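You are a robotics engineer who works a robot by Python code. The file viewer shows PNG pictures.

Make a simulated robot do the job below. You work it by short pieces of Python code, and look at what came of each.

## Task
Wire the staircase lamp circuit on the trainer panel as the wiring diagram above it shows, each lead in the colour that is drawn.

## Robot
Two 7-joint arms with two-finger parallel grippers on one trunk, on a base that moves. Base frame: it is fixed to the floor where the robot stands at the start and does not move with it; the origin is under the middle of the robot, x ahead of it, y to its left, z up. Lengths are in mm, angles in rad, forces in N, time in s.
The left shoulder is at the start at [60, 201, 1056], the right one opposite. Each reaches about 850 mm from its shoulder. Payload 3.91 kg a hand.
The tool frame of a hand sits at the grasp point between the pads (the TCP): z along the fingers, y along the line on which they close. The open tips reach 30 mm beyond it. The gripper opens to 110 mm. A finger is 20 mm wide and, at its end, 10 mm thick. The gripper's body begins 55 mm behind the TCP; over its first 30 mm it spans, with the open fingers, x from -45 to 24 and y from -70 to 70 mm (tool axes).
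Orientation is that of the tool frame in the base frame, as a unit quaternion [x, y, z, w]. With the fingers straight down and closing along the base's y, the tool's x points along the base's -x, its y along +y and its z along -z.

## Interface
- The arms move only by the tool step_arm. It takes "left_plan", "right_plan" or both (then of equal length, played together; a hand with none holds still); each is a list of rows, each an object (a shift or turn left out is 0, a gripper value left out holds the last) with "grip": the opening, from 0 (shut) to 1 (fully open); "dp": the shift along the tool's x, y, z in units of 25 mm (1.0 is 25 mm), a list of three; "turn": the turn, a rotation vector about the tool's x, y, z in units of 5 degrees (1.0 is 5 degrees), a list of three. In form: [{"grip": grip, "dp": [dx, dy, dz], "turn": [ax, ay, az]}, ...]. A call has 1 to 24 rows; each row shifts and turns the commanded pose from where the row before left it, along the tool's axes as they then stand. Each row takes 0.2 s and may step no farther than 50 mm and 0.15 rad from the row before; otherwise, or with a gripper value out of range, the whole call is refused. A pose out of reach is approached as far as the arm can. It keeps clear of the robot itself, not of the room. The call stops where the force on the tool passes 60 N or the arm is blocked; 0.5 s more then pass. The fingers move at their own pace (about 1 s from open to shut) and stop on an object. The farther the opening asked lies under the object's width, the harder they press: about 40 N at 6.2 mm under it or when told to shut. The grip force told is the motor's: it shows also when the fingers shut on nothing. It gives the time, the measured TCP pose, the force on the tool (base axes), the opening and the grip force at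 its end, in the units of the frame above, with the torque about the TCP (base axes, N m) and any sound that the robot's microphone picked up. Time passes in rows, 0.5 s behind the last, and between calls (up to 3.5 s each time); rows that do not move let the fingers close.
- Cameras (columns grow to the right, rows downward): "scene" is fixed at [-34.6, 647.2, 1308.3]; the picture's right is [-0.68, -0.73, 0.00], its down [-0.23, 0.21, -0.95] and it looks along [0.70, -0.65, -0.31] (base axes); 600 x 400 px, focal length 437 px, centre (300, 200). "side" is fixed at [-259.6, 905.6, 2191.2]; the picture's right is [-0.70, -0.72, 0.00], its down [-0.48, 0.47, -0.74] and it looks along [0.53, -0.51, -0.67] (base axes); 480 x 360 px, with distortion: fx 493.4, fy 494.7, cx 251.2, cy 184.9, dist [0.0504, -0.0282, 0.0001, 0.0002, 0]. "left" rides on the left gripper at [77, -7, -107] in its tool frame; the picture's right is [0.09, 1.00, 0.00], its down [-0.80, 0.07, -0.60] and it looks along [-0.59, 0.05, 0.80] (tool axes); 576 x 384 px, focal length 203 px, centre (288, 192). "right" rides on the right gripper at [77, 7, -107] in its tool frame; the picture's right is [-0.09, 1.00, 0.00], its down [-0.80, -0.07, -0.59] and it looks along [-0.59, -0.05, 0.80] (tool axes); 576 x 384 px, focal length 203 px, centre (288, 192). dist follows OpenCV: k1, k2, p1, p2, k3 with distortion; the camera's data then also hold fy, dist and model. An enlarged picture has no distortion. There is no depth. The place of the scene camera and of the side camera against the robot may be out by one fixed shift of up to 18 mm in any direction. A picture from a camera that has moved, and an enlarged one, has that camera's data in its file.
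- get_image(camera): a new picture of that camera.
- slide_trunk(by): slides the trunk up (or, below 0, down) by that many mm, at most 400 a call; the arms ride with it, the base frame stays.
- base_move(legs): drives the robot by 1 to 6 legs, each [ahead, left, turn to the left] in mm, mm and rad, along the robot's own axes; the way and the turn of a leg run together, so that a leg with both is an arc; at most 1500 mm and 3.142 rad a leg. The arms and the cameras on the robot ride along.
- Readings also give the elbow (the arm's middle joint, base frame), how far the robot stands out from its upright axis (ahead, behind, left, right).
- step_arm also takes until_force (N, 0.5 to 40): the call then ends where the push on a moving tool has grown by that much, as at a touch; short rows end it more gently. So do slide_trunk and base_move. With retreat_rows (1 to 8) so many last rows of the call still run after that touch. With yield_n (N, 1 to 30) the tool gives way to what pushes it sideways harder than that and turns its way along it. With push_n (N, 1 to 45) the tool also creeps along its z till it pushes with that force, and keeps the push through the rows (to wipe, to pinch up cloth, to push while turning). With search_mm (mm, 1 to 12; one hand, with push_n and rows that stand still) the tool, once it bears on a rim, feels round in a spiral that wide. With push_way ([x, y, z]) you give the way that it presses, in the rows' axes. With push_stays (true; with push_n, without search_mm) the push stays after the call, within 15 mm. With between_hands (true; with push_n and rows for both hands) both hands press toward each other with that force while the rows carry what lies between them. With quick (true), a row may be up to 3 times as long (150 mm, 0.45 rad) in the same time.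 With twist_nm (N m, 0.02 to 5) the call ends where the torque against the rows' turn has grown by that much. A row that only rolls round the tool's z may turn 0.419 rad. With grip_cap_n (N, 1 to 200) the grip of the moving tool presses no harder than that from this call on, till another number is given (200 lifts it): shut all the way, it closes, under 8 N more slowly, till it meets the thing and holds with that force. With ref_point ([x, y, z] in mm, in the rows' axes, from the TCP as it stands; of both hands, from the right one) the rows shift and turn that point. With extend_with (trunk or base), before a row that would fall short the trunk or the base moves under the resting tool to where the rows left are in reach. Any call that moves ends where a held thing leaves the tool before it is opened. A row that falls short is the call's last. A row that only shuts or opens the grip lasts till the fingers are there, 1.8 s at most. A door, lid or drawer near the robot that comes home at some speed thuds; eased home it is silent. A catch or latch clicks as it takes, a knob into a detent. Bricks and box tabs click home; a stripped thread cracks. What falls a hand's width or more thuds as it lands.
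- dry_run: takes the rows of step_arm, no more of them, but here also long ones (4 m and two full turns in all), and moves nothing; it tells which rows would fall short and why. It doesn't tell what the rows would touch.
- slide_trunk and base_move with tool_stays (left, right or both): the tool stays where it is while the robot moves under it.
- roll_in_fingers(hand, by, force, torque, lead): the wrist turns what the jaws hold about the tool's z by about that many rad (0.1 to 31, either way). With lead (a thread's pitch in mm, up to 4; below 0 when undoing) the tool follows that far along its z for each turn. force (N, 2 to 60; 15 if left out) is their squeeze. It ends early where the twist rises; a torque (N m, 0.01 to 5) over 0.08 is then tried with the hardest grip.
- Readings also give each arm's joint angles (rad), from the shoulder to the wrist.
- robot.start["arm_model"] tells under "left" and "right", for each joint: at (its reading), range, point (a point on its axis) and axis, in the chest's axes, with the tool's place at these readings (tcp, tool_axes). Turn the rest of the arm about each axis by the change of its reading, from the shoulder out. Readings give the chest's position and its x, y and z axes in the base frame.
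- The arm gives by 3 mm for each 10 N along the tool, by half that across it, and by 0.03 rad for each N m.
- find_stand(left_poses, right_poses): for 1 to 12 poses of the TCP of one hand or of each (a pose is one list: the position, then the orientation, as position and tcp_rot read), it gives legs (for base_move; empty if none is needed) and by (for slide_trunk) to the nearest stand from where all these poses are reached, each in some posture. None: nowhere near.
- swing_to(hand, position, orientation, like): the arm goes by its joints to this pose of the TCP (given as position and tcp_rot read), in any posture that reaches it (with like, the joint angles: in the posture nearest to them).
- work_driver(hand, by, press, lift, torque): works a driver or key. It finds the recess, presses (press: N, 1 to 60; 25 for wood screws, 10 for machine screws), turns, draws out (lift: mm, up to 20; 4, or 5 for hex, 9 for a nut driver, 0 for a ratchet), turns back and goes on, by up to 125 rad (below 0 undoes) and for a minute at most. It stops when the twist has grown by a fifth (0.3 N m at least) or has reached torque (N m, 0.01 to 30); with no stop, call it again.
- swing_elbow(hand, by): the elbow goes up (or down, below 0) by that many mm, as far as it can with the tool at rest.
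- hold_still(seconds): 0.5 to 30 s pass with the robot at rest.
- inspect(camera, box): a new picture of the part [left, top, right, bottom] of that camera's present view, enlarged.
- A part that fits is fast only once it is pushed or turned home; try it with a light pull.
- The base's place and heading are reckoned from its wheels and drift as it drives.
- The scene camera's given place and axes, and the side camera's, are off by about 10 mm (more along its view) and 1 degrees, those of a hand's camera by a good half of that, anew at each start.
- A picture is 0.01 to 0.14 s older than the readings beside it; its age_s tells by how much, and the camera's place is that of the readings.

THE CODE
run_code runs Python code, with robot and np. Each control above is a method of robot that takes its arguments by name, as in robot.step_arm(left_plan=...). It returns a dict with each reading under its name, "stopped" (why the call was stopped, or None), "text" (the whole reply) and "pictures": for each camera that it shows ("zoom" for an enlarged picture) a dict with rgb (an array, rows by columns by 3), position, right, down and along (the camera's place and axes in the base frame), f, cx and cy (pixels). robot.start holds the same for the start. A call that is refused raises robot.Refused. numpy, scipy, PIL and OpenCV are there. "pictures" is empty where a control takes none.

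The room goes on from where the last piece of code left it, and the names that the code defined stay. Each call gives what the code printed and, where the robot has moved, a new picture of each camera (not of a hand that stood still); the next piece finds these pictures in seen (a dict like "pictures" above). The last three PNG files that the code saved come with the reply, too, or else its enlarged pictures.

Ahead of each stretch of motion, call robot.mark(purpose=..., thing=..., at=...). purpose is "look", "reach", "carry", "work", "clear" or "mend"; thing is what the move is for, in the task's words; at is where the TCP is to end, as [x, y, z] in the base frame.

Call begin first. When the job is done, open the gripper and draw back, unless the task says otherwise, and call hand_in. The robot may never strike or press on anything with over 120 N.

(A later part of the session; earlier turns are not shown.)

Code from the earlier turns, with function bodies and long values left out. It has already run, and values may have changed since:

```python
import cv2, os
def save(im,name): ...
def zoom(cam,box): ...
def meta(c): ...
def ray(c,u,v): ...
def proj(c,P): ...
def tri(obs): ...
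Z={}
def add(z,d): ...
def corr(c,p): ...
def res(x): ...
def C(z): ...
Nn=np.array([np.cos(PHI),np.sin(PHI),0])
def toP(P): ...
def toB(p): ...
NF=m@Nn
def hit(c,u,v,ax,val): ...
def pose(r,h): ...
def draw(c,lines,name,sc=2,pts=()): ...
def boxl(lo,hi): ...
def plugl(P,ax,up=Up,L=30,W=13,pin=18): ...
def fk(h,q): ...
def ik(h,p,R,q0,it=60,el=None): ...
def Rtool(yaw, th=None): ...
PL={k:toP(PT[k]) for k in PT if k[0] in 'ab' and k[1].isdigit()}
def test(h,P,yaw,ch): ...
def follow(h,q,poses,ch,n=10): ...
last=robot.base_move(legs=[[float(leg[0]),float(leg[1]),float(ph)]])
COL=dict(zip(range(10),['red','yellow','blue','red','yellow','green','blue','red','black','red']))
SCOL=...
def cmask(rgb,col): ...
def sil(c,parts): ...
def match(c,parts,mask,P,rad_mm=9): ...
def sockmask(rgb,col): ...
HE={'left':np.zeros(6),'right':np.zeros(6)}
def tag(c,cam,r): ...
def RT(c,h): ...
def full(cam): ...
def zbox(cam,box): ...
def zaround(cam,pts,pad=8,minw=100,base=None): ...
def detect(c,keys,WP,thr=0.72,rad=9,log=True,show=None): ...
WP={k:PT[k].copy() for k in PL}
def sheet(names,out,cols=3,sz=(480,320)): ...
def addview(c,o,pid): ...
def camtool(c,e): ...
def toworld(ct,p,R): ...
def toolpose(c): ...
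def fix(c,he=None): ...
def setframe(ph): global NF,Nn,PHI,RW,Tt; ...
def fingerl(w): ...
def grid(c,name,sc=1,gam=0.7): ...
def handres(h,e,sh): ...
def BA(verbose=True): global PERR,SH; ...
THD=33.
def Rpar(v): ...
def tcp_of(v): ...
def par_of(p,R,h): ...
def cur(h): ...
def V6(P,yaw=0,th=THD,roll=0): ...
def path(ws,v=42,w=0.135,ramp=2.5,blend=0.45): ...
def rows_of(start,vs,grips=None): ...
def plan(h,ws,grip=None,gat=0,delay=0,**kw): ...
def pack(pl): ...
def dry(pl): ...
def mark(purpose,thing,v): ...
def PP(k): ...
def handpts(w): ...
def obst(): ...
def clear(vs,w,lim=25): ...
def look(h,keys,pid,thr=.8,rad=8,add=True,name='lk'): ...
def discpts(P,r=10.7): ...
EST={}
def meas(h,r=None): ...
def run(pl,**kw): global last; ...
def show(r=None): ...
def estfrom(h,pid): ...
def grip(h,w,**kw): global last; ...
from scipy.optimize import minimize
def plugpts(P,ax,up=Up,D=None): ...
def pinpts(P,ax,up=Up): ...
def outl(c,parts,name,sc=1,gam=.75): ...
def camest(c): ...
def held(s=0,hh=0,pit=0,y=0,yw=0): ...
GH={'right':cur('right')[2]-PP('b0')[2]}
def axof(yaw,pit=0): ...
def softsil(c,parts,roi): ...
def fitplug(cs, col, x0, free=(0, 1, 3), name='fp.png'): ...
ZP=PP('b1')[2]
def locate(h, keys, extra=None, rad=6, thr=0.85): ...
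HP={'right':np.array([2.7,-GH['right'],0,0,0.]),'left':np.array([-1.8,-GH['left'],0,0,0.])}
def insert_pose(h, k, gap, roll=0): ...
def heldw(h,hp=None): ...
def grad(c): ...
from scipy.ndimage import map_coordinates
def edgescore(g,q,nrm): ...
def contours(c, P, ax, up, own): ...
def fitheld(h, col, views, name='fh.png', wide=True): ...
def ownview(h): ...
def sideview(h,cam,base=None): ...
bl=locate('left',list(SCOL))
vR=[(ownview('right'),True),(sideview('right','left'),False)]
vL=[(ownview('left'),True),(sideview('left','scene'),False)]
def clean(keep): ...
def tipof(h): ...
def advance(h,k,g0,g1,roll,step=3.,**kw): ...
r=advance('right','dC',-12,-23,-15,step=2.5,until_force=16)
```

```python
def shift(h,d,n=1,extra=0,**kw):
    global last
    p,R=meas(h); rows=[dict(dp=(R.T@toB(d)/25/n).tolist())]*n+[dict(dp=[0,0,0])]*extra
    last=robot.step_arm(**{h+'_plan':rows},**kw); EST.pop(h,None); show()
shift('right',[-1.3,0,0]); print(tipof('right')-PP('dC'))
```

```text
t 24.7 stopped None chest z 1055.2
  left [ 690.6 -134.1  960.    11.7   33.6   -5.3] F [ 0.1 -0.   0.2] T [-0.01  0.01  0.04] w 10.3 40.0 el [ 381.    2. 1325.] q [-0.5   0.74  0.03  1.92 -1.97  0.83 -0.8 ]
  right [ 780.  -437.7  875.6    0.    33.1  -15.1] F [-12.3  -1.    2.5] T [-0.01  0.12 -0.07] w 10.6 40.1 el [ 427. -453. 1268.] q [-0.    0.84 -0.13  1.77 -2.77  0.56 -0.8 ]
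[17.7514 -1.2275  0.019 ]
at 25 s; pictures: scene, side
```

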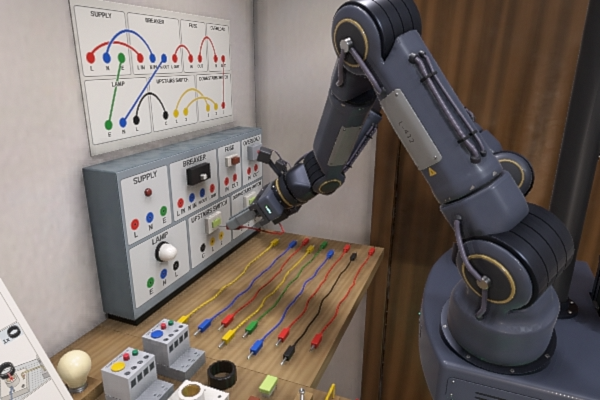

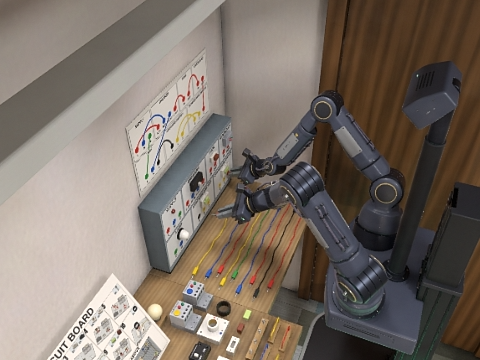

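```python
shift('right',[-7,0,0],2); print(tipof('right')-PP('dC'))
```

```text
t 25.3 stopped None chest z 1054.1
  left [ 691.4 -135.2  959.5   11.5   33.5   -5.3] F [ 0.2 -0.4  0.2] T [-0.   -0.03  0.04] w 10.3 39.9 el [ 377.    6. 1327.] q [-0.5   0.74  0.03  1.92 -1.97  0.83 -0.8 ]
  right [ 780.  -437.7  875.5   -0.2   32.7  -15.2] F [-1.1 -0.2  0.2] T [-0.    0.04 -0.04] w 10.6 40.1 el [ 429. -457. 1269.] q [-0.    0.83 -0.13  1.78 -2.78  0.58 -0.8 ]
[17.6807 -1.3016  0.1788]
at 25 s; pictures: scene, side
```

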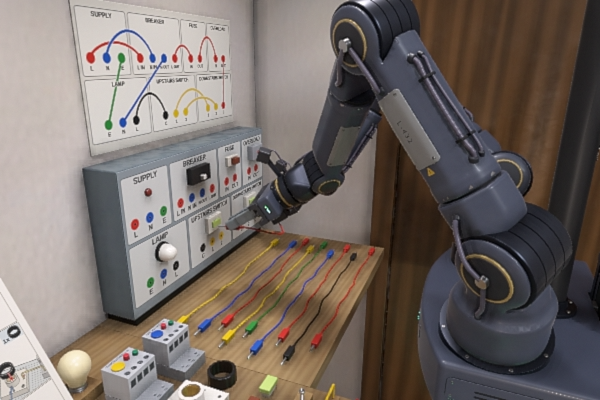

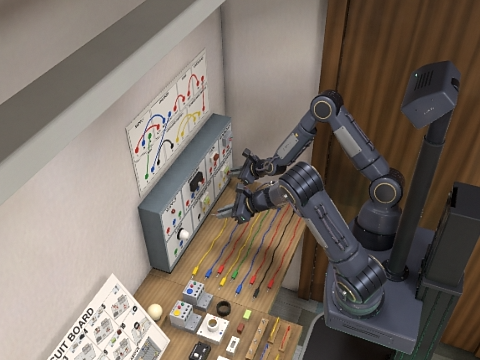

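```python
shift('right',[-2.8,0,0],1); print(tipof('right')-PP('dC'))
```

```text
t 25.9 stopped None chest z 1054.5
  left [ 691.2 -135.4  959.6   11.5   33.5   -5.3] F [ 0.5 -0.6 -0.5] T [ 0.   -0.02  0.04] w 10.3 40.2 el [ 377.    8. 1328.] q [-0.5   0.74  0.03  1.93 -1.97  0.84 -0.8 ]
  right [ 780.  -437.8  875.7   -0.    32.1  -15.2] F [8.4 0.1 0.5] T [ 0.02 -0.13  0.03] w 10.6 40.0 el [ 428. -456. 1265.] q [ 0.01  0.83 -0.12  1.78 -2.8   0.59 -0.79]
[17.7237 -1.1462  0.7139]
at 26 s; pictures: scene, side
```

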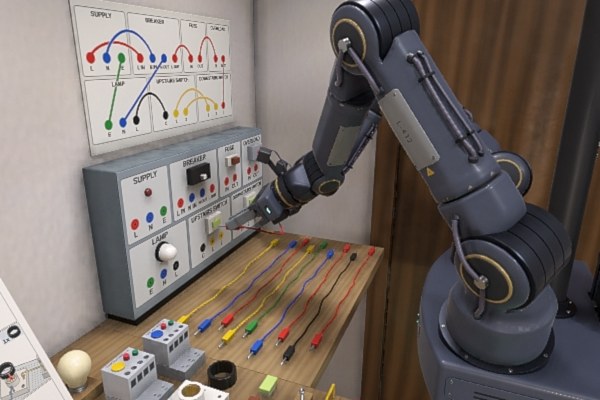

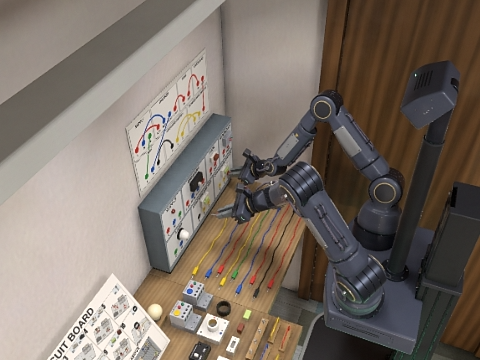

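```python
cR=cur('right'); parkR=V6([580,-475,892],-22,THD,-5)
iL=insert_pose('left','oO',9,-22)
def mk():
    return {'right':plan('right',[cR+[-45,0,28,0,0,0],parkR],v=32),'left':plan('left',[iL+[-55,25,0,3,0,3],iL],v=36,delay=4)}
pl=mk(); r=dry(pl); print(clear(pl['right']['vs'],22),clear(pl['left']['vs'],11))
if 'every row' in r['text']:
    mark('clear','red lead',parkR); grip('right',23)
    pl=mk(); mark('carry','red lead to overload OUT',insert_pose('left','oO',-18,-22)); run(pl)
    b=locate('left',list(SCOL)); fitheld('left','red',[(ownview('left'),True)],'fhL.png'); print(tipof('left')-PP('oO'))
    Z['s']=zaround('scene',[WP['dC']-Nn*30,WP['oO'],WP['b1']],20); save(Z['s']['rgb'],'z.png'); clean(['fhL.png','z.png'])
```

```text
16 rows: every row is in reach
{'panel': (12.8, 0), 'dnsw': (13.6, 0)} {'ovl': (10.2, 15)}
t 27.2 stopped None chest z 1055.1
  left [ 690.7 -135.3  959.8   11.7   33.6   -5.3] F [ 0.9 -0.2 -0.3] T [ 0.    0.   -0.01] w 10.3 39.9 el [ 377.    8. 1328.] q [-0.5   0.74  0.03  1.93 -1.97  0.84 -0.8 ]
  right [ 779.4 -437.6  875.4    0.3   32.4  -15.2] F [0.  0.3 0. ] T [ 0.    0.   -0.03] w 22.8 0.0 el [ 429. -459. 1265.] q [ 0.01  0.84 -0.12  1.78 -2.8   0.59 -0.79]
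t 31.6 stopped None chest z 1053.7
  left [ 759.3 -447.7 1006.7   -1.    32.1  -21.9] F [-0.3  0.3 -0.8] T [ 0.    0.   -0.03] w 10.3 39.7 el [ 416. -134. 1229.] q [-0.72  1.24  0.24  0.98 -1.65  0.76 -1.18]
  right [ 576.4 -474.5  893.2  -22.1   33.1   -4.9] F [ 1.1 -0.8  0.1] T [-0.01  0.    0.  ] w 22.8 0.1 el [ 360. -482. 1319.] q [ 0.02  0.56 -0.08  2.44 -2.6   1.03 -0.48]
located left ['u2', 'fI', 'fO', 'oI', 'oO', 'd1'] [-0.8 -0.6  0.1] [0.9 0.1 0.2] rms 0.34 [ 758.9 -447.7 1006.8   -0.9   31.9  -21.8]
left held [-1.1 -1.4  0.4  0.1 -0.5] score 5.35 tip [ 790.8 -448.2 1006.2] axis [1.    0.002 0.02 ]
[-7.4317 -0.2488  1.1234]
at 32 s; pictures: scene, right, left, side, fhL.png, z.png
```

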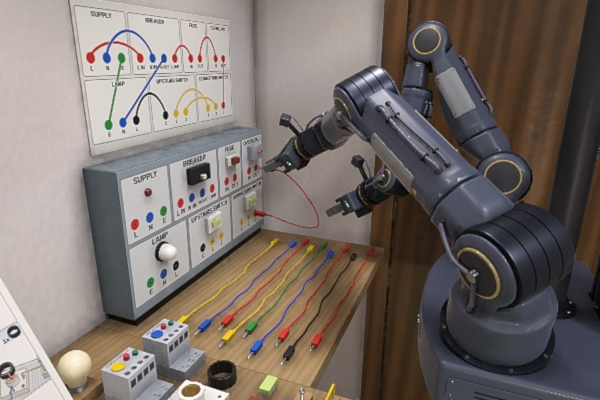

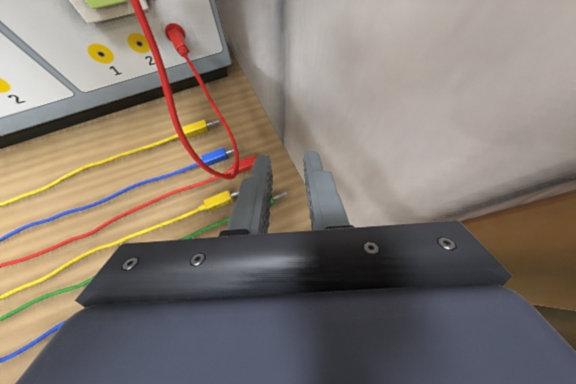

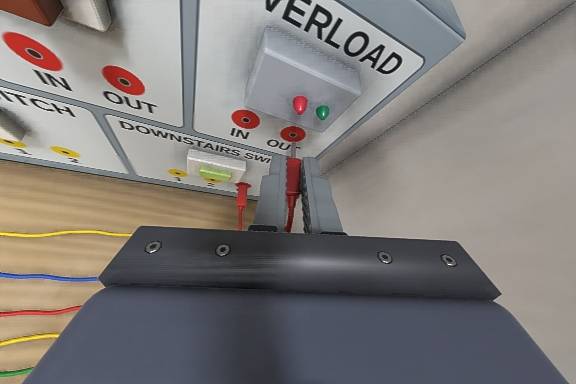

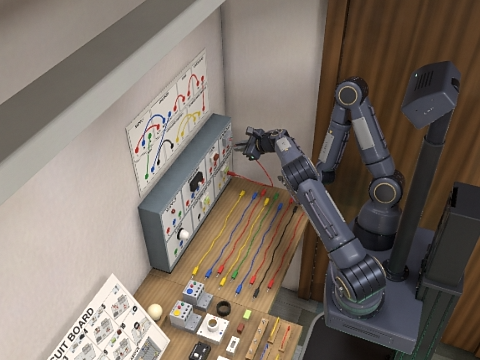

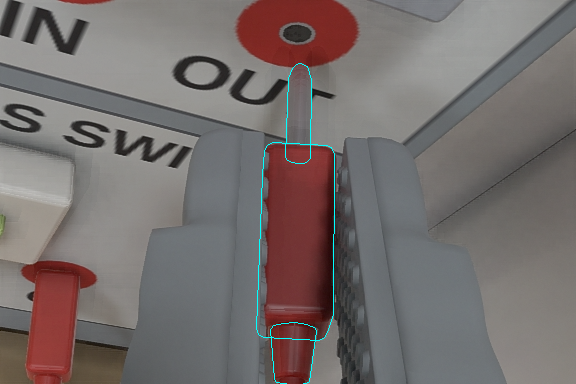

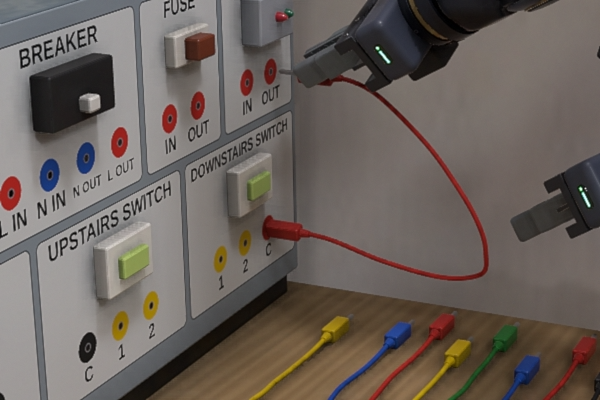

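```python
def insert(h,k,roll,thing,deep=23,guard=18):
    global last
    mark('work',thing,insert_pose(h,k,-18,roll))
    gs=[4.5,1.5,-2,-6,-10,-14,-17.5,-20.5,-deep,-deep]
    vs=[insert_pose(h,k,g,roll) for g in gs]+[insert_pose(h,k,-18,roll)]
    r=run({h:dict(vs=vs,rows=rows_of(meas(h),vs))},until_force=guard,retreat_rows=1)
    d=tipof(h)-PP(k); ok='snap' in r['text'] and d[0]>15.5; print('  tip-socket',np.round(d,1),'OK' if ok else 'NOT HOME'); return ok
ok=insert('left','oO',-22,'red lead into overload OUT')
Z['h']=ownview('left'); Z['s']=sideview('left','scene')
```

```text
t 34.7 stopped None chest z 1053.7
  left [ 783.9 -447.8 1007.3   -0.2   33.4  -22.3] F [2.  2.2 0.4] T [ 0.02 -0.08  0.08] w 10.3 40.3 el [ 432. -141. 1211.] q [-0.69  1.3   0.26  0.85 -1.58  0.75 -1.32]
  right [ 576.7 -474.3  893.2  -22.2   33.1   -5. ] F [ 0.5 -0.2  0. ] T [ 0.02  0.   -0.06] w 22.8 0.1 el [ 360. -482. 1319.] q [ 0.02  0.56 -0.08  2.44 -2.6   1.03 -0.48]
   ['heard: snap']
  tip-socket [17.5 -0.4  0.9] OK
at 35 s; pictures: scene, left, side, 213_zoom.png, 215_zoom.png
```

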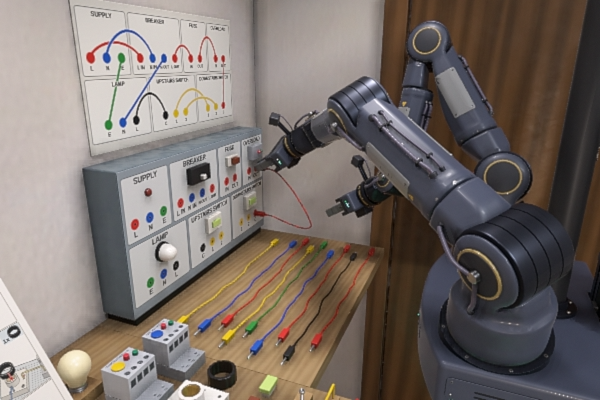

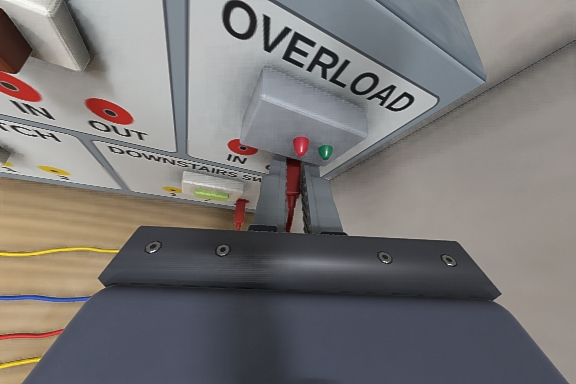

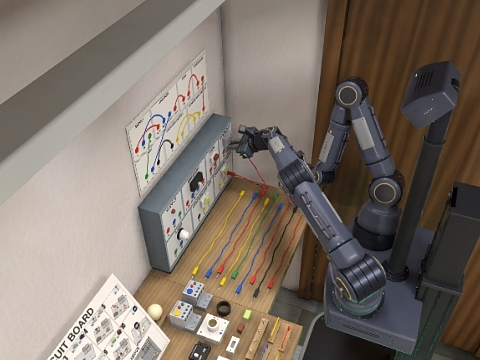

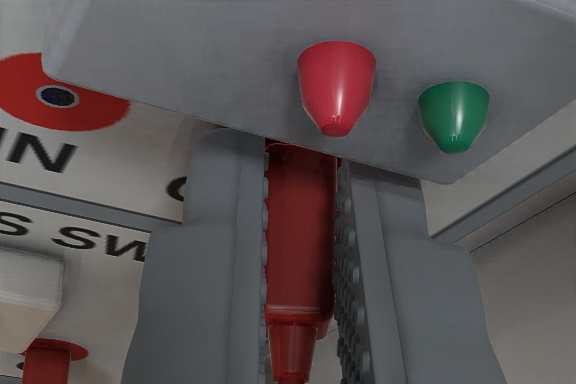

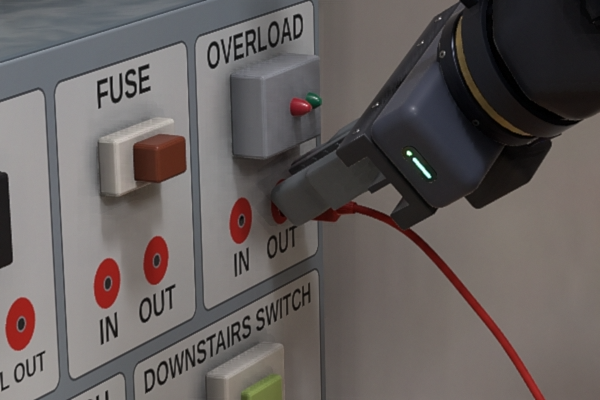

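```python
SEATED=['dC','oO']
_ob0=obst
def obst():
    o=_ob0()
    for k in SEATED: P=PP(k); o['plug_'+k]=((NF-38,P[1]-7,P[2]-7),(NF,P[1]+7,P[2]+7))
    return o
XP={k:np.r_[PP(k),90 if k[0]=='a' else -90,0] for k in PL}
LYING=[k for k in PL if k[1]!='0']
def marks(): return [k for k in SCOL if k not in SEATED]
def gpose(k,yaw,back=1.0,dz=-.5):
    a=np.radians(yaw); return V6(XP[k][:3]-back*np.array([np.cos(a),np.sin(a),0])+[0,0,dz],yaw)
def measure_plug(h,k,name='fp.png'):
    b=locate(h,marks()); x=XP[k]
    c=zaround(h,[toB(x[:3])+axof(x[3])*s for s in (-30,40)],12,96,base=b)
    old=x.copy(); XP[k]=fitplug([camest(c)],COL[int(k[1])],x,name=name); print('  moved by',np.round(XP[k]-old,1)); return XP[k]
def pick(h,k,yaw,w=None,via=14,off=(0,0,0),guard=6):
    global last
    g=gpose(k,yaw)+np.r_[off,0,0,0]; c=cur(h); mid=g+[0,0,via,0,0,0]
    p=plan(h,[mid,g],grip=w,v=10,ramp=1.5); print('  clear',clear(p['vs'],w or last[h+'_gripper_width'],15))
    p['rows']+=[dict(dp=[0,0,0]),dict(grip=0.)]
    r=run({h:p},until_force=guard)
    if r['stopped']: return False
    locate(h,marks()); GH[h]=cur(h)[2]-ZP; HP[h]=np.array([1.,-GH[h],0,0,0])
    fitheld(h,COL[int(k[1])],[(ownview(h),True)],'fh.png'); LYING.remove(k)
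    return 9<r[h+'_gripper_width']<13
cL=cur('left'); gL=gpose('a1',72); preL=gL+[-10,-3,32,0,0,0]
def mk(): return {'left':plan('left',[cL+[-70,6,42,0,0,0],V6([680,-200,1010],30,THD,-8),V6([690,-5,900],68),preL],grip=26,gat=6,v=46,blend=.5)}
pl=mk(); r=dry(pl); print(clear(pl['left']['vs'][3:]+[gL],26))
if 'every row' in r['text']:
    mark('clear','red lead',cL+[-70,6,42,0,0,0]); grip('left',23)
    pl=mk(); mark('reach','yellow lead (switch terminals 1)',gL); run(pl)
    measure_plug('left','a1')
    Z['s']=zbox('scene',[225,140,345,250]); save(Z['s']['rgb'],'z.png'); clean(['fp.png','z.png'])
```

```text
15 rows: every row is in reach
{'bulb': (8.0, 11), 'bench': (1.3, 12)}
t 36.2 stopped None chest z 1053.7
  left [ 784.  -447.3 1006.6   -0.7   33.4  -22.1] F [-0.2 -0.2  0.5] T [0.   0.03 0.  ] w 22.6 0.1 el [ 432. -140. 1210.] q [-0.69  1.3   0.26  0.86 -1.58  0.74 -1.32]
  right [ 576.4 -474.5  893.2  -22.1   33.1   -4.9] F [ 0.2  0.6 -0.4] T [-0.03 -0.02 -0.01] w 22.8 0.0 el [ 360. -482. 1319.] q [ 0.02  0.56 -0.08  2.44 -2.6   1.03 -0.48]
t 40.2 stopped None chest z 1054.0
  left [713.2   9.4 836.6  72.1  33.2   0.2] F [0.7 0.1 0.3] T [-0.01 -0.01  0.02] w 25.5 0.1 el [ 477.  -46. 1196.] q [-0.37  1.24 -0.09  1.29 -1.32  1.35 -0.74]
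  right [ 576.4 -474.2  893.3  -22.3   33.    -4.9] F [ 0.  -0.9 -0.8] T [ 0.02  0.01 -0.04] w 22.8 0.1 el [ 359. -481. 1322.] q [ 0.02  0.57 -0.08  2.44 -2.6   1.03 -0.48]
located left ['lE', 'lN'] [-0.6  0.2 -0.8] [-0.1  0.3  0. ] rms 0.36 [713.2  10.2 836.1  72.2  33.    0.2]
plug [726.5  10.9 806.6  87.8   0. ] score 0.62
  moved by [-0.6 -2.9  0.  -2.2  0. ]
at 40 s; pictures: scene, left, side, fp.png, z.png
```

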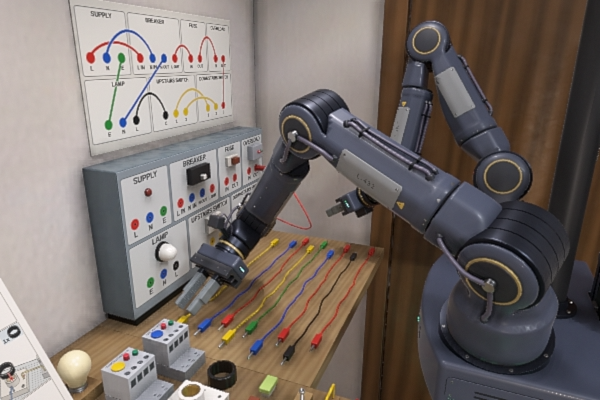

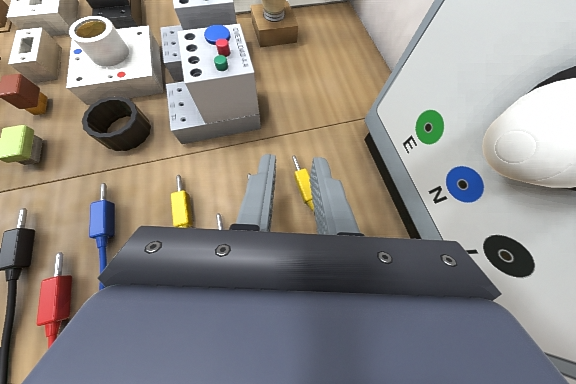

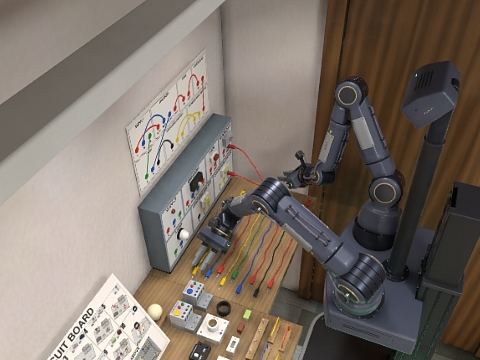

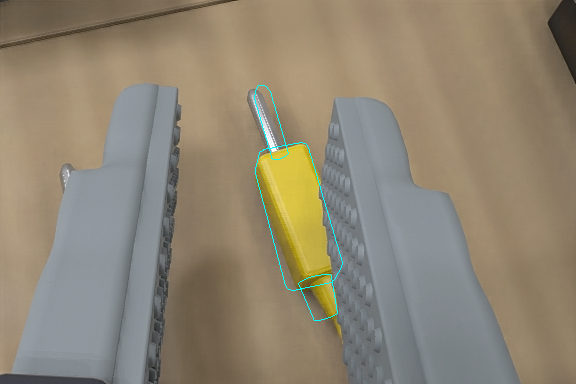

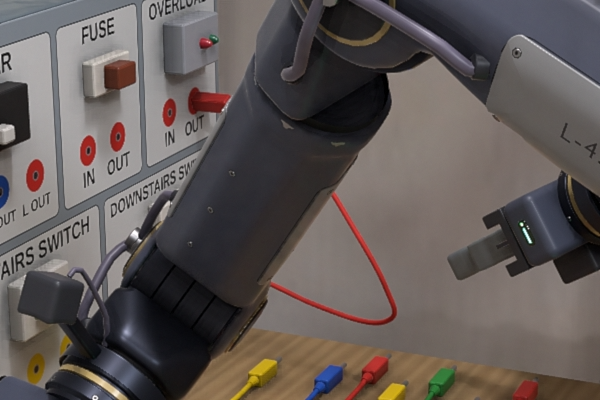

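```python
def occl(h,c):
    p,R=meas(h); w=last[h+'_gripper_width']; parts=[]
    for s in (-1,1):
        for lo,hi in (((-10,s*(w/2-.2),0),(10,s*(w/2+10),30)),((-10,s*(w/2-.2),-55),(10,s*(w/2+15),0))):
            parts.append(np.array(np.meshgrid(*zip(lo,hi))).reshape(3,-1).T@R.T+p)
    parts.append(np.array(np.meshgrid((-20,24),(-57,57),(-75,-58))).reshape(3,-1).T@R.T+p)
    return sil(c,parts)
def fitplug(cs,col,x0,free=(0,1,3),name='fp.png',occ=None):
    ms=[2.0*cmask(c['rgb'],col)-1 for c in cs]; x0=np.array(x0,float); free=list(free)
    if occ is not None: ms[0][occ&(ms[0]<0)]=0.35
    rois=[]
    for c in cs:
        q=proj(c,toB(x0[:3])); sc=c['f']/((toB(x0[:3])-c['position'])@c['along']); r=int(45*sc); Hh,Ww=c['rgb'].shape[:2]
        rois.append((max(0,int(q[0])-r),max(0,int(q[1])-r),min(Ww,int(q[0])+r),min(Hh,int(q[1])+r)))
    def cost(y):
        x=x0.copy(); x[free]+=y*np.array([1,1,1,3,3])[free]; parts=plugpts(toB(x[:3]),axof(x[3],x[4])); tot=0
        for c,m,r in zip(cs,ms,rois):
            s=softsil(c,parts,r); tot+=(s*m[r[1]:r[3],r[0]:r[2]]).sum()/ref[id(c)]
        return -tot/len(cs)
    ref={id(c):softsil(c,plugpts(toB(x0[:3]),axof(x0[3],x0[4])),r).sum() for c,r in zip(cs,rois)}
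    y=np.zeros(len(free))
    for st_ in (3,1):
        s=minimize(cost,y,method='Nelder-Mead',options=dict(initial_simplex=np.vstack([y,y+np.eye(len(y))*st_]),xatol=.03,fatol=1e-4)); y=s.x
    x=x0.copy(); x[free]+=y*np.array([1,1,1,3,3])[free]
    names=[]
    for i,c in enumerate(cs):
        P,a=toB(x[:3]),axof(x[3],x[4]); outl(c,plugpts(P,a)+[pinpts(P,a)],'_%d.png'%i); names.append('_%d.png'%i)
    sheet(names,name,len(cs),(576,384)); print('plug',np.round(x,1),'score',round(-s.fun,2)); fitplug.score=-s.fun; return x
def measure_plug(h,k,name='fp.png'):
    b=locate(h,marks()); x=XP[k]
    c=camest(zaround(h,[toB(x[:3])+axof(x[3])*s for s in (-30,40)],12,96,base=b))
    old=x.copy(); XP[k]=fitplug([c],COL[int(k[1])],x,name=name,occ=occl(h,c)); print('  moved by',np.round(XP[k]-old,1)); return XP[k]
measure_plug('left','a1')
if abs(XP['a1'][3]-92)<6 and fitplug.score>.8:
    mark('reach','yellow lead (switch terminals 1)',gpose('a1',75))
    print(pick('left','a1',75,via=16))
clean(['fp.png','fh.png'])
```

```text
located left ['lE', 'lN'] [-0.6  0.2 -0.8] [-0.1  0.3  0. ] rms 0.36 [713.2  10.2 836.1  72.2  33.    0.2]
plug [727.4  10.4 806.6  93.1   0. ] score 0.87
  moved by [ 0.9 -0.5  0.   5.3  0. ]
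  clear {'bulb': (8.8, 0), 'bench': (1.3, 4)}
t 42.8 stopped None chest z 1053.5
  left [726.6   7.5 806.3  75.1  33.2  -0. ] F [-0.2 -0.6 -0.1] T [ 0.01 -0.    0.01] w 10.7 39.7 el [ 492.  -53. 1164.] q [-0.33  1.35 -0.08  1.14 -1.31  1.38 -0.75]
  right [ 576.4 -474.2  893.4  -22.3   33.    -4.9] F [0.  0.  0.8] T [-0.01  0.01 -0.01] w 22.8 0.0 el [ 359. -480. 1323.] q [ 0.02  0.56 -0.08  2.44 -2.6   1.03 -0.48]
located left ['lE', 'lN'] [ 0.7 -0.1  0.5] [-0. -0. -0.] rms 0.32 [727.    7.9 807.1  75.1  33.1   0. ]
left held [ 3.  -0.2 -1.   0.2 -0.2] score 4.87 tip [736.4  42.7 806.3] axis [ 0.254  0.967 -0.019]
True
at 43 s; pictures: scene, left, side, fp.png, fh.png
```

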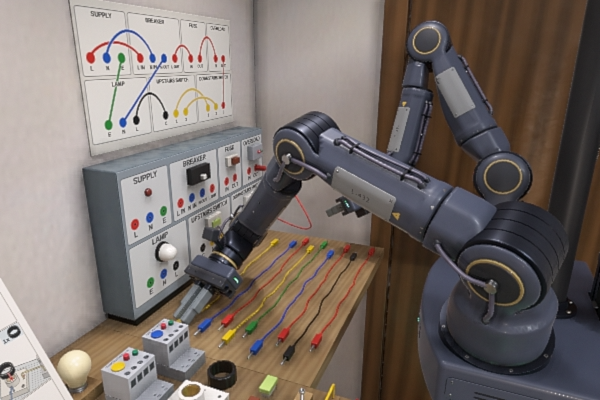

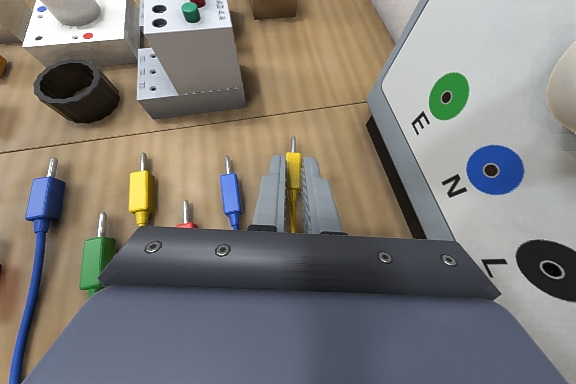

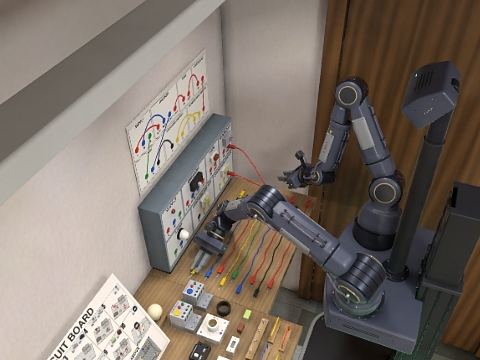

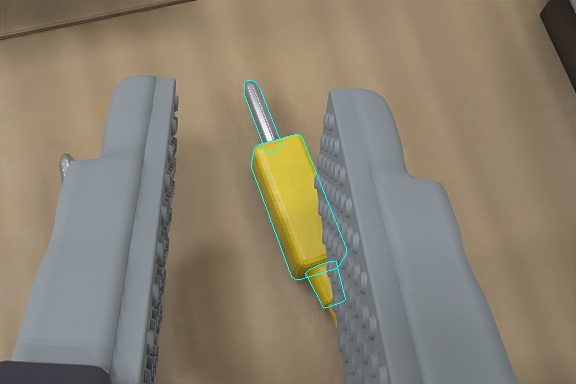

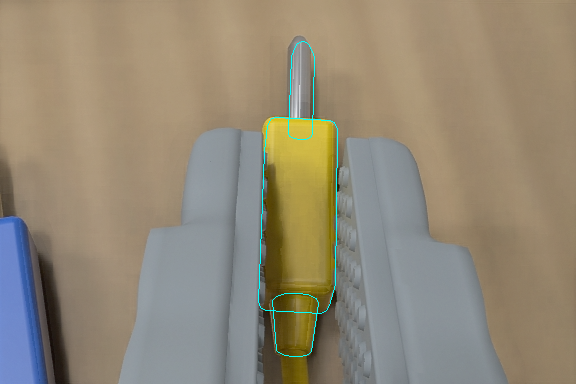

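```python
def fitheld(h,col,views,name='fh.png'):
    gs=[grad(c) for c,_ in views]; x0=HP[h].copy(); sg=np.array([6,1.5,5,.6,2])
    pri=np.array([0,-GH[h],0,0,0])
    def cost(x):
        P,ax,up=heldw(h,x); t=0
        for (c,own),g in zip(views,gs):
            for q,n,w in contours(c,P,ax,up,own): t+=w*edgescore(g,q,n).mean()
        return -t+0.12*(((x-pri)/sg)**2).sum()
    best=None; x0[1]=-GH[h]; x0[3:]=0
    cand=sorted([(cost(x0+[s,0,p,0,y]),s,p,y) for s in np.arange(-5,5.1,.5) for p in (-3,-1.5,0,1.5,3) for y in (-1,0,1)])[:6]
    for _,s,p,y in cand:
        x=x0+[s,0,p,0,y]; r=minimize(cost,x,method='Nelder-Mead',options=dict(initial_simplex=np.vstack([x,x+np.diag([.6,.6,1.5,.3,.8])]),xatol=.03,fatol=1e-3))
        if best is None or r.fun<best.fun: best=r
    HP[h]=best.x; P,ax,up=heldw(h); names=[]
    for i,(c,_) in enumerate(views): outl(c,plugpts(P,ax,up)+[pinpts(P,ax,up)],'_%d.png'%i); names.append('_%d.png'%i)
    sheet(names,name,len(names),(576,384)); fitheld.score=-best.fun
    print(h,'held',np.round(best.x,1),'score',round(-best.fun,2),'tip',np.round(toP(P+33*ax),1),'axis',np.round(toP(ax),3))
cL=cur('left'); wL=V6([708,-58,872],18)
gR=gpose('b1',-78); preR=gR+[-5,3,30,0,0,0]
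pl={'left':plan('left',[cL+[-16,-14,40,-6,0,0],wL],v=25,w=.12),'right':plan('right',[V6([580,-375,890],-55),V6([700,-385,875],-76),preR],grip=24,v=30,w=.11,delay=2)}
r=dry(pl); print(clear(pl['left']['vs'],11),clear(pl['right']['vs']+[gR],24))
if 'every row' in r['text']:
    mark('reach','yellow lead, other plug',gR); run(pl); measure_plug('right','b1'); clean(['fp.png'])
```

```text
15 rows: every row is in reach
{'bench': (6.8, 0), 'bulb': (18.7, 1)} {'bench': (1.4, 15)}
t 46.2 stopped None chest z 1054.3
  left [706.8 -58.9 871.2  18.4  33.2   0.1] F [-0.2  1.2 -0.2] T [-0.01 -0.01  0.01] w 10.7 40.2 el [ 426.  -13. 1282.] q [-0.43  0.93 -0.13  1.91 -2.16  0.87 -0.57]
  right [ 722.2 -401.9  833.7  -77.6   32.9   -0.4] F [ 0.8 -0.7 -0.2] T [ 0.04 -0.02  0.  ] w 23.7 0.0 el [ 492. -350. 1178.] q [-0.22  1.25  0.04  1.22 -1.41  1.45 -0.75]
located right ['d1', 'd2'] [-0.3  0.4 -0.1] [-0.   0.   0.1] rms 0.21 [ 721.6 -400.8  833.4  -77.5   32.9   -0.2]
plug [ 725.7 -409.8  806.7  -91.2    0. ] score 0.98
  moved by [ 0.5 -2.3  0.  -1.2  0. ]
at 46 s; pictures: scene, right, left, side, fp.png
```

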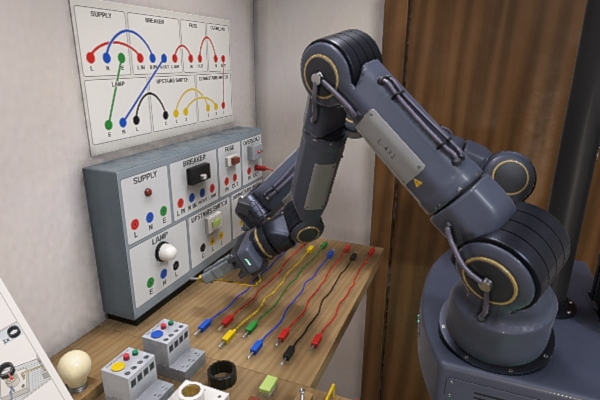

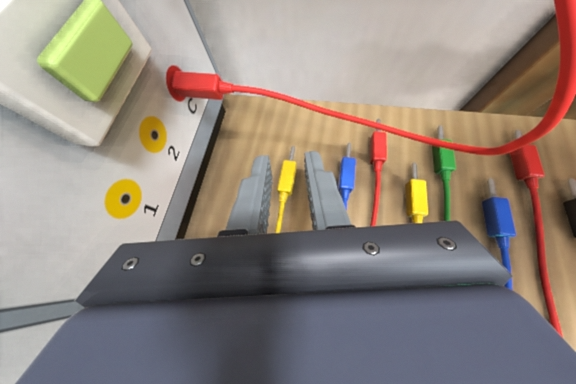

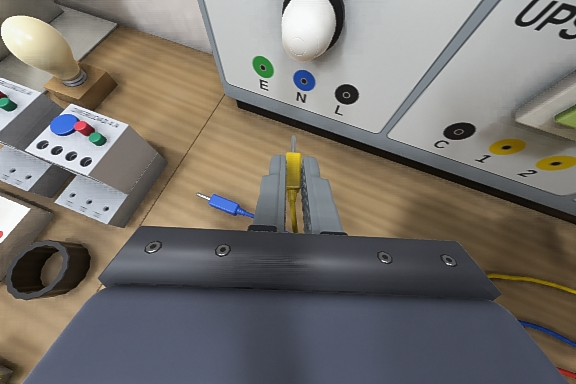

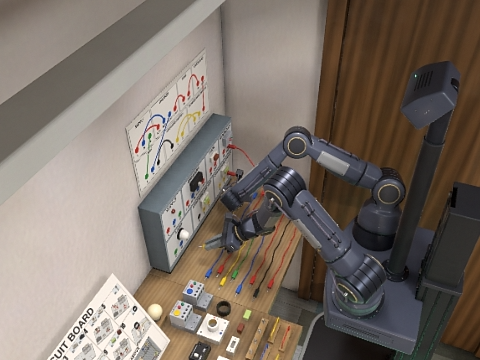

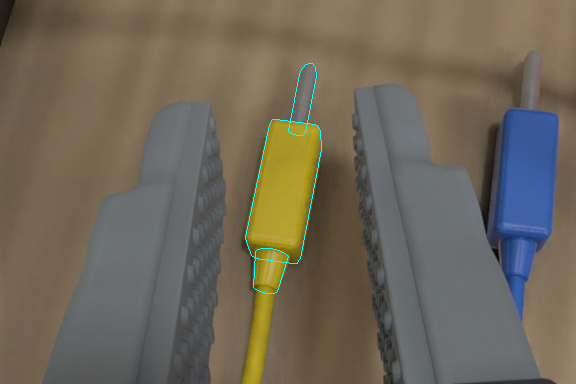

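```python
def aim(h,k,col,others=(),keep=()):
    locate(h,marks()); views=[(ownview(h),True)]
    for cam in others:
        b=locate(cam,marks()) if cam in HE else None
        views.append((sideview(h,cam,b),False))
    fitheld(h,col,views,'fh.png'); d=tipof(h)-PP(k); print('  tip-socket',k,np.round(d,1)); clean(['fh.png']+list(keep)); return d
if pick('right','b1',-78):
    cR=cur('right'); iR=insert_pose('right','d1',9,-10)
    pl={'right':plan('right',[cR+[-8,25,42,12,0,0],iR+[-28,0,0,-8,0,0],iR],v=25,w=.12)}
    r=dry(pl); print(clear(pl['right']['vs'],11))
    if 'every row' in r['text']:
        mark('carry','yellow lead to downstairs switch 1',insert_pose('right','d1',-18,-10)); run(pl)
        aim('right','d1','yellow',['left'])
```

```text
clear {'bench': (1.4, 3)}
t 49.2 stopped None chest z 1053.2
  left [706.7 -58.8 871.2  18.4  33.2   0.1] F [-0.1  0.3  0.4] T [-0.03 -0.02  0.  ] w 10.7 40.2 el [ 426.  -13. 1282.] q [-0.43  0.93 -0.13  1.91 -2.16  0.87 -0.58]
  right [ 724.  -410.5  807.7  -78.1   33.1   -0. ] F [0.2 0.2 2. ] T [-0.02  0.01  0.04] w 10.6 39.7 el [ 499. -351. 1156.] q [-0.19  1.31  0.04  1.18 -1.44  1.43 -0.73]
located right ['d1', 'd2'] [0.5 0.6 0.1] [-0.2 -0.   0.3] rms 0.29 [ 724.6 -409.5  807.3  -78.2   33.     0.2]
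right held [ 1.1 -0.8  1.3 -0.  -0.4] score 4.65 tip [ 731.8 -442.8  807.1] axis [ 0.21  -0.977  0.021]
14 rows: every row is in reach
{'bench': (6.6, 0), 'dnsw': (21.6, 13)}
t 52.4 stopped None chest z 1055.9
  left [706.8 -59.3 871.2  18.3  33.2  -0.1] F [ 0.4  0.4 -0.8] T [ 0.01 -0.03  0.01] w 10.7 39.7 el [ 427.  -11. 1282.] q [-0.43  0.94 -0.13  1.91 -2.16  0.87 -0.57]
  right [ 753.1 -358.3  874.8   -0.7   34.1   -9.9] F [-0.1 -0.1 -0.6] T [0.   0.03 0.01] w 10.7 40.7 el [ 430. -435. 1275.] q [-0.08  0.84 -0.02  1.86 -2.56  0.67 -0.86]
located right ['uC', 'u1', 'u2', 'd1', 'd2'] [ 0.6 -0.5  1. ] [-1.5 -1.   1.4] rms 0.54 [ 754.5 -359.   875.5   -0.7   34.1   -9.9]
located left ['lE', 'lN', 'lL', 'uC', 'u1', 'u2'] [ 0.3  0.6 -0.3] [-0.4 -0.   0.6] rms 0.34 [708.1 -57.5 870.6  18.3  33.   -0. ]
right held [ 5.3 -0.6 -1.8 -0.   0.1] score 5.29 tip [ 792.7 -359.9  873.3] axis [ 0.999 -0.023 -0.048]
  tip-socket d1 [-5.5 -3.  -1.9]
at 52 s; pictures: scene, right, side, fh.png
```

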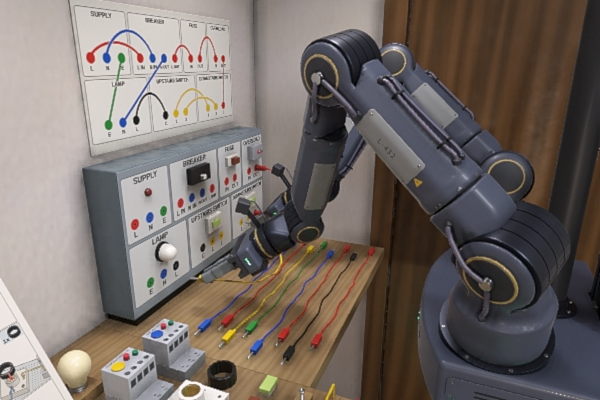

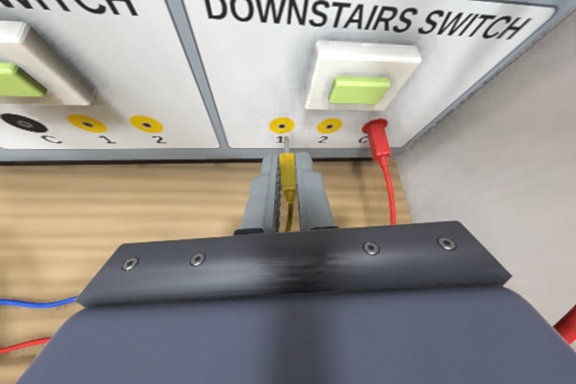

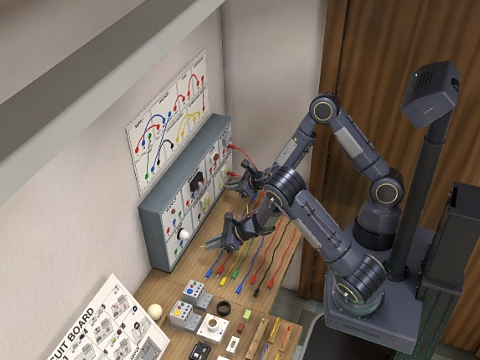

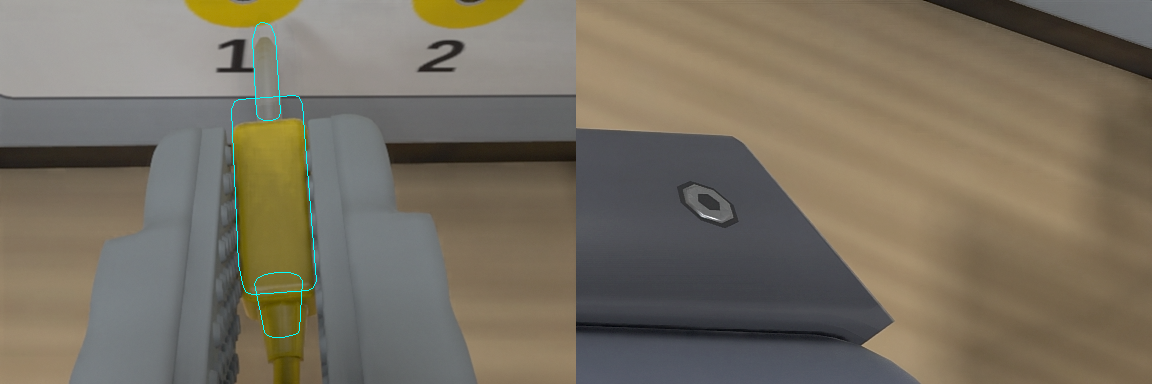

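```python
def fitheld(h,col,views,name='fh.png'):
    gs=[grad(c) for c,_ in views]; sg=np.array([6,1.2,4,.5,1.5]); pri=np.array([0,-GH[h],0,0,0])
    c0=views[0][0]; m=2.0*cmask(c0['rgb'],col)-1; roi=(200,40,380,384); m=m[roi[1]:roi[3],roi[0]:roi[2]]
    ref=softsil(c0,plugpts(*heldw(h,pri)),roi).sum()
    def cost(x):
        P,ax,up=heldw(h,x); t=0
        for (c,own),g in zip(views,gs):
            for q,n,w in contours(c,P,ax,up,own): t+=w*edgescore(g,q,n).mean()
        t+=20*(softsil(c0,plugpts(P,ax,up),roi)*m).sum()/ref
        return -t+0.12*(((x-pri)/sg)**2).sum()
    best=None
    cand=sorted([(cost(pri+[s,0,p,0,y]),s,p,y) for s in np.arange(-5,7.1,.5) for p in (-3,-1.5,0,1.5,3) for y in (-.7,0,.7)])[:4]
    for _,s,p,y in cand:
        x=pri+[s,0,p,0,y]; r=minimize(cost,x,method='Nelder-Mead',options=dict(initial_simplex=np.vstack([x,x+np.diag([.6,.6,1.5,.3,.8])]),xatol=.05,fatol=3e-3))
        if best is None or r.fun<best.fun: best=r
    HP[h]=best.x; P,ax,up=heldw(h); names=[]
    for i,(c,_) in enumerate(views): outl(c,plugpts(P,ax,up)+[pinpts(P,ax,up)],'_%d.png'%i); names.append('_%d.png'%i)
    sheet(names,name,len(names),(576,384)); fitheld.score=-best.fun
    print(h,'held',np.round(best.x,1),'score',round(-best.fun,2),'tip',np.round(toP(P+33*ax),1),'axis',np.round(toP(ax),3))
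d=aim('right','d1','yellow')
```

```text
located right ['uC', 'u1', 'u2', 'd1', 'd2'] [ 0.6 -0.5  1. ] [-1.5 -1.   1.4] rms 0.54 [ 754.5 -359.   875.5   -0.7   34.1   -9.9]
right held [ 1.6 -1.8  2.1  0.   0. ] score 21.18 tip [ 789.  -359.6  874.4] axis [ 1.    -0.009  0.017]
  tip-socket d1 [-9.3 -2.8 -0.8]
at 52 s; pictures: fh.png
```

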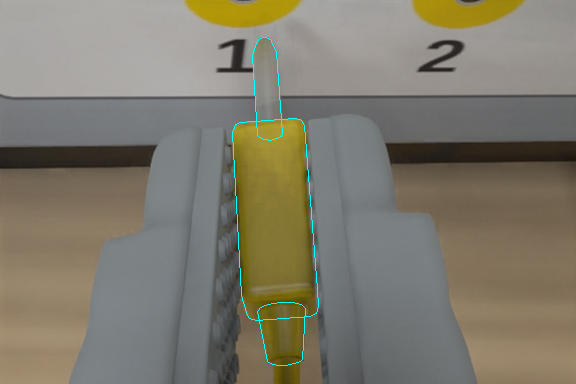

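```python
def insert(h,k,roll,thing,deep=23,guard=16):
    global last
    mark('work',thing,insert_pose(h,k,-18,roll))
    gs=[6,3,0,-3,-7,-11,-15,-19,-deep,-deep]
    vs=[insert_pose(h,k,g,roll) for g in gs]+[insert_pose(h,k,-18,roll)]
    r=run({h:dict(vs=vs,rows=rows_of(meas(h),vs))},until_force=guard,retreat_rows=1)
    d=tipof(h)-PP(k); ok='snap' in r['text'] and d[0]>15.5; print('  tip-socket',np.round(d,1),'OK' if ok else 'NOT HOME')
    if ok: SEATED.append(k)
    return ok
ok=insert('right','d1',-10,'yellow lead into downstairs switch 1')
```

```text
t 54.9 stopped None chest z 1055.8
  left [707.8 -57.4 870.2  18.4  33.1   0. ] F [ 0.7 -0.2  0. ] T [ 0.01 -0.02  0.02] w 10.7 39.8 el [ 427.  -11. 1282.] q [-0.42  0.94 -0.13  1.91 -2.16  0.87 -0.57]
  right [ 782.8 -356.7  876.5   -0.2   35.3  -10.4] F [-3.9 -1.  -1.2] T [-0.03  0.03 -0.1 ] w 10.7 40.2 el [ 436. -426. 1268.] q [-0.12  0.88 -0.05  1.74 -2.48  0.58 -0.95]
   ['heard: snap']
  tip-socket [19.  -0.4 -0.6] OK
at 55 s; pictures: scene, right, side
```

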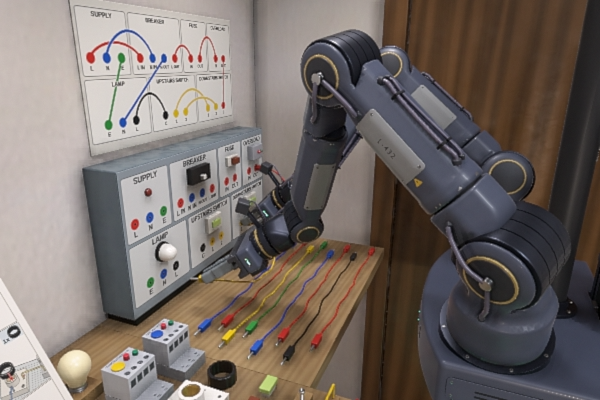

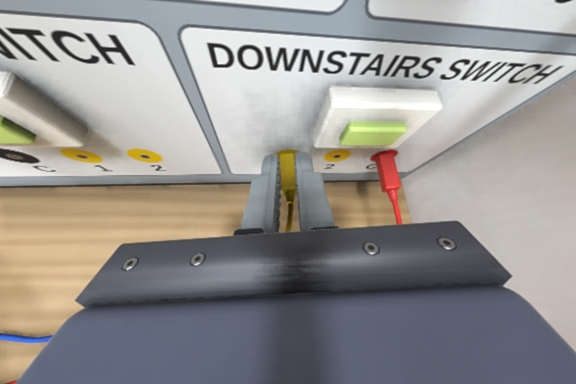

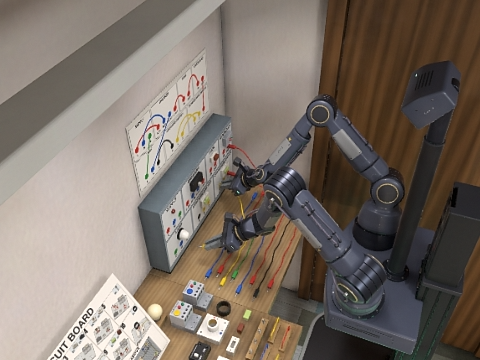

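```python
fitheld('left','yellow',[(ownview('left'),True)],'fhL.png')
cR=cur('right'); parkR=V6([520,-385,900],-45); iL=insert_pose('left','u1',9,0)
def mk(): return {'right':plan('right',[cR+[-60,2,38,0,0,0],V6([620,-350,925],-15,THD,-4),parkR],v=36,blend=.5),'left':plan('left',[iL+[-38,12,4,3,0,0],iL],v=26,delay=4)}
pl=mk(); r=dry(pl); print(clear(pl['right']['vs'][2:],23),clear(pl['left']['vs'],11))
if 'every row' in r['text']:
    mark('clear','yellow lead',parkR); grip('right',23)
    pl=mk(); mark('carry','yellow lead to upstairs switch 1',insert_pose('left','u1',-18,0)); run(pl)
    aim('left','u1','yellow',['scene'])
```

```text
left held [ 3.4 -0.9  2.3 -0.  -0.4] score 19.79 tip [742.6 -45.8 871. ] axis [0.947 0.319 0.04 ]
13 rows: every row is in reach
{} {'upsw': (24.8, 12)}
t 55.8 stopped None chest z 1055.9
  left [707.3 -57.4 870.7  18.3  33.2  -0.1] F [ 0.2 -1.4  0.7] T [-0.   -0.03  0.04] w 10.7 39.3 el [ 427.  -11. 1282.] q [-0.43  0.94 -0.13  1.91 -2.16  0.87 -0.57]
  right [ 781.2 -356.   877.6    0.5   35.6   -9.8] F [ 0.1 -0.2  1.2] T [-0.   -0.01 -0.02] w 22.6 0.0 el [ 434. -426. 1270.] q [-0.11  0.87 -0.05  1.74 -2.48  0.56 -0.95]
t 58.9 stopped None chest z 1055.8
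  left [ 753.1 -216.4  877.7   -0.9   35.3   -0.1] F [-0.5 -0.6  0.1] T [ 0.   -0.02  0.01] w 10.7 40.0 el [ 436.  -65. 1257.] q [-0.54  1.07 -0.06  1.6  -2.07  0.65 -0.88]
  right [ 520.3 -383.2  898.4  -45.2   32.5    0.2] F [ 0.2  1.1 -0.2] T [-0.   -0.01 -0.02] w 22.6 0.1 el [ 397. -376. 1311.] q [-0.39  0.78  0.13  2.38 -1.75  1.36 -0.26]
located left ['lE', 'lN', 'lL', 'uC', 'u1', 'u2', 'd2'] [-0.  -0.6 -0.3] [-0.6 -0.2  1.4] rms 0.54 [ 753.2 -216.   877.4   -0.9   35.1   -0.2]
left held [ 3.2 -0.5  1.7 -0.1 -0.3] score 22.87 tip [ 789.4 -216.3  876.5] axis [ 1.    -0.01  -0.007]
  tip-socket u1 [-8.8 -1.7  1.4]
at 59 s; pictures: scene, right, left, side, fh.png
```

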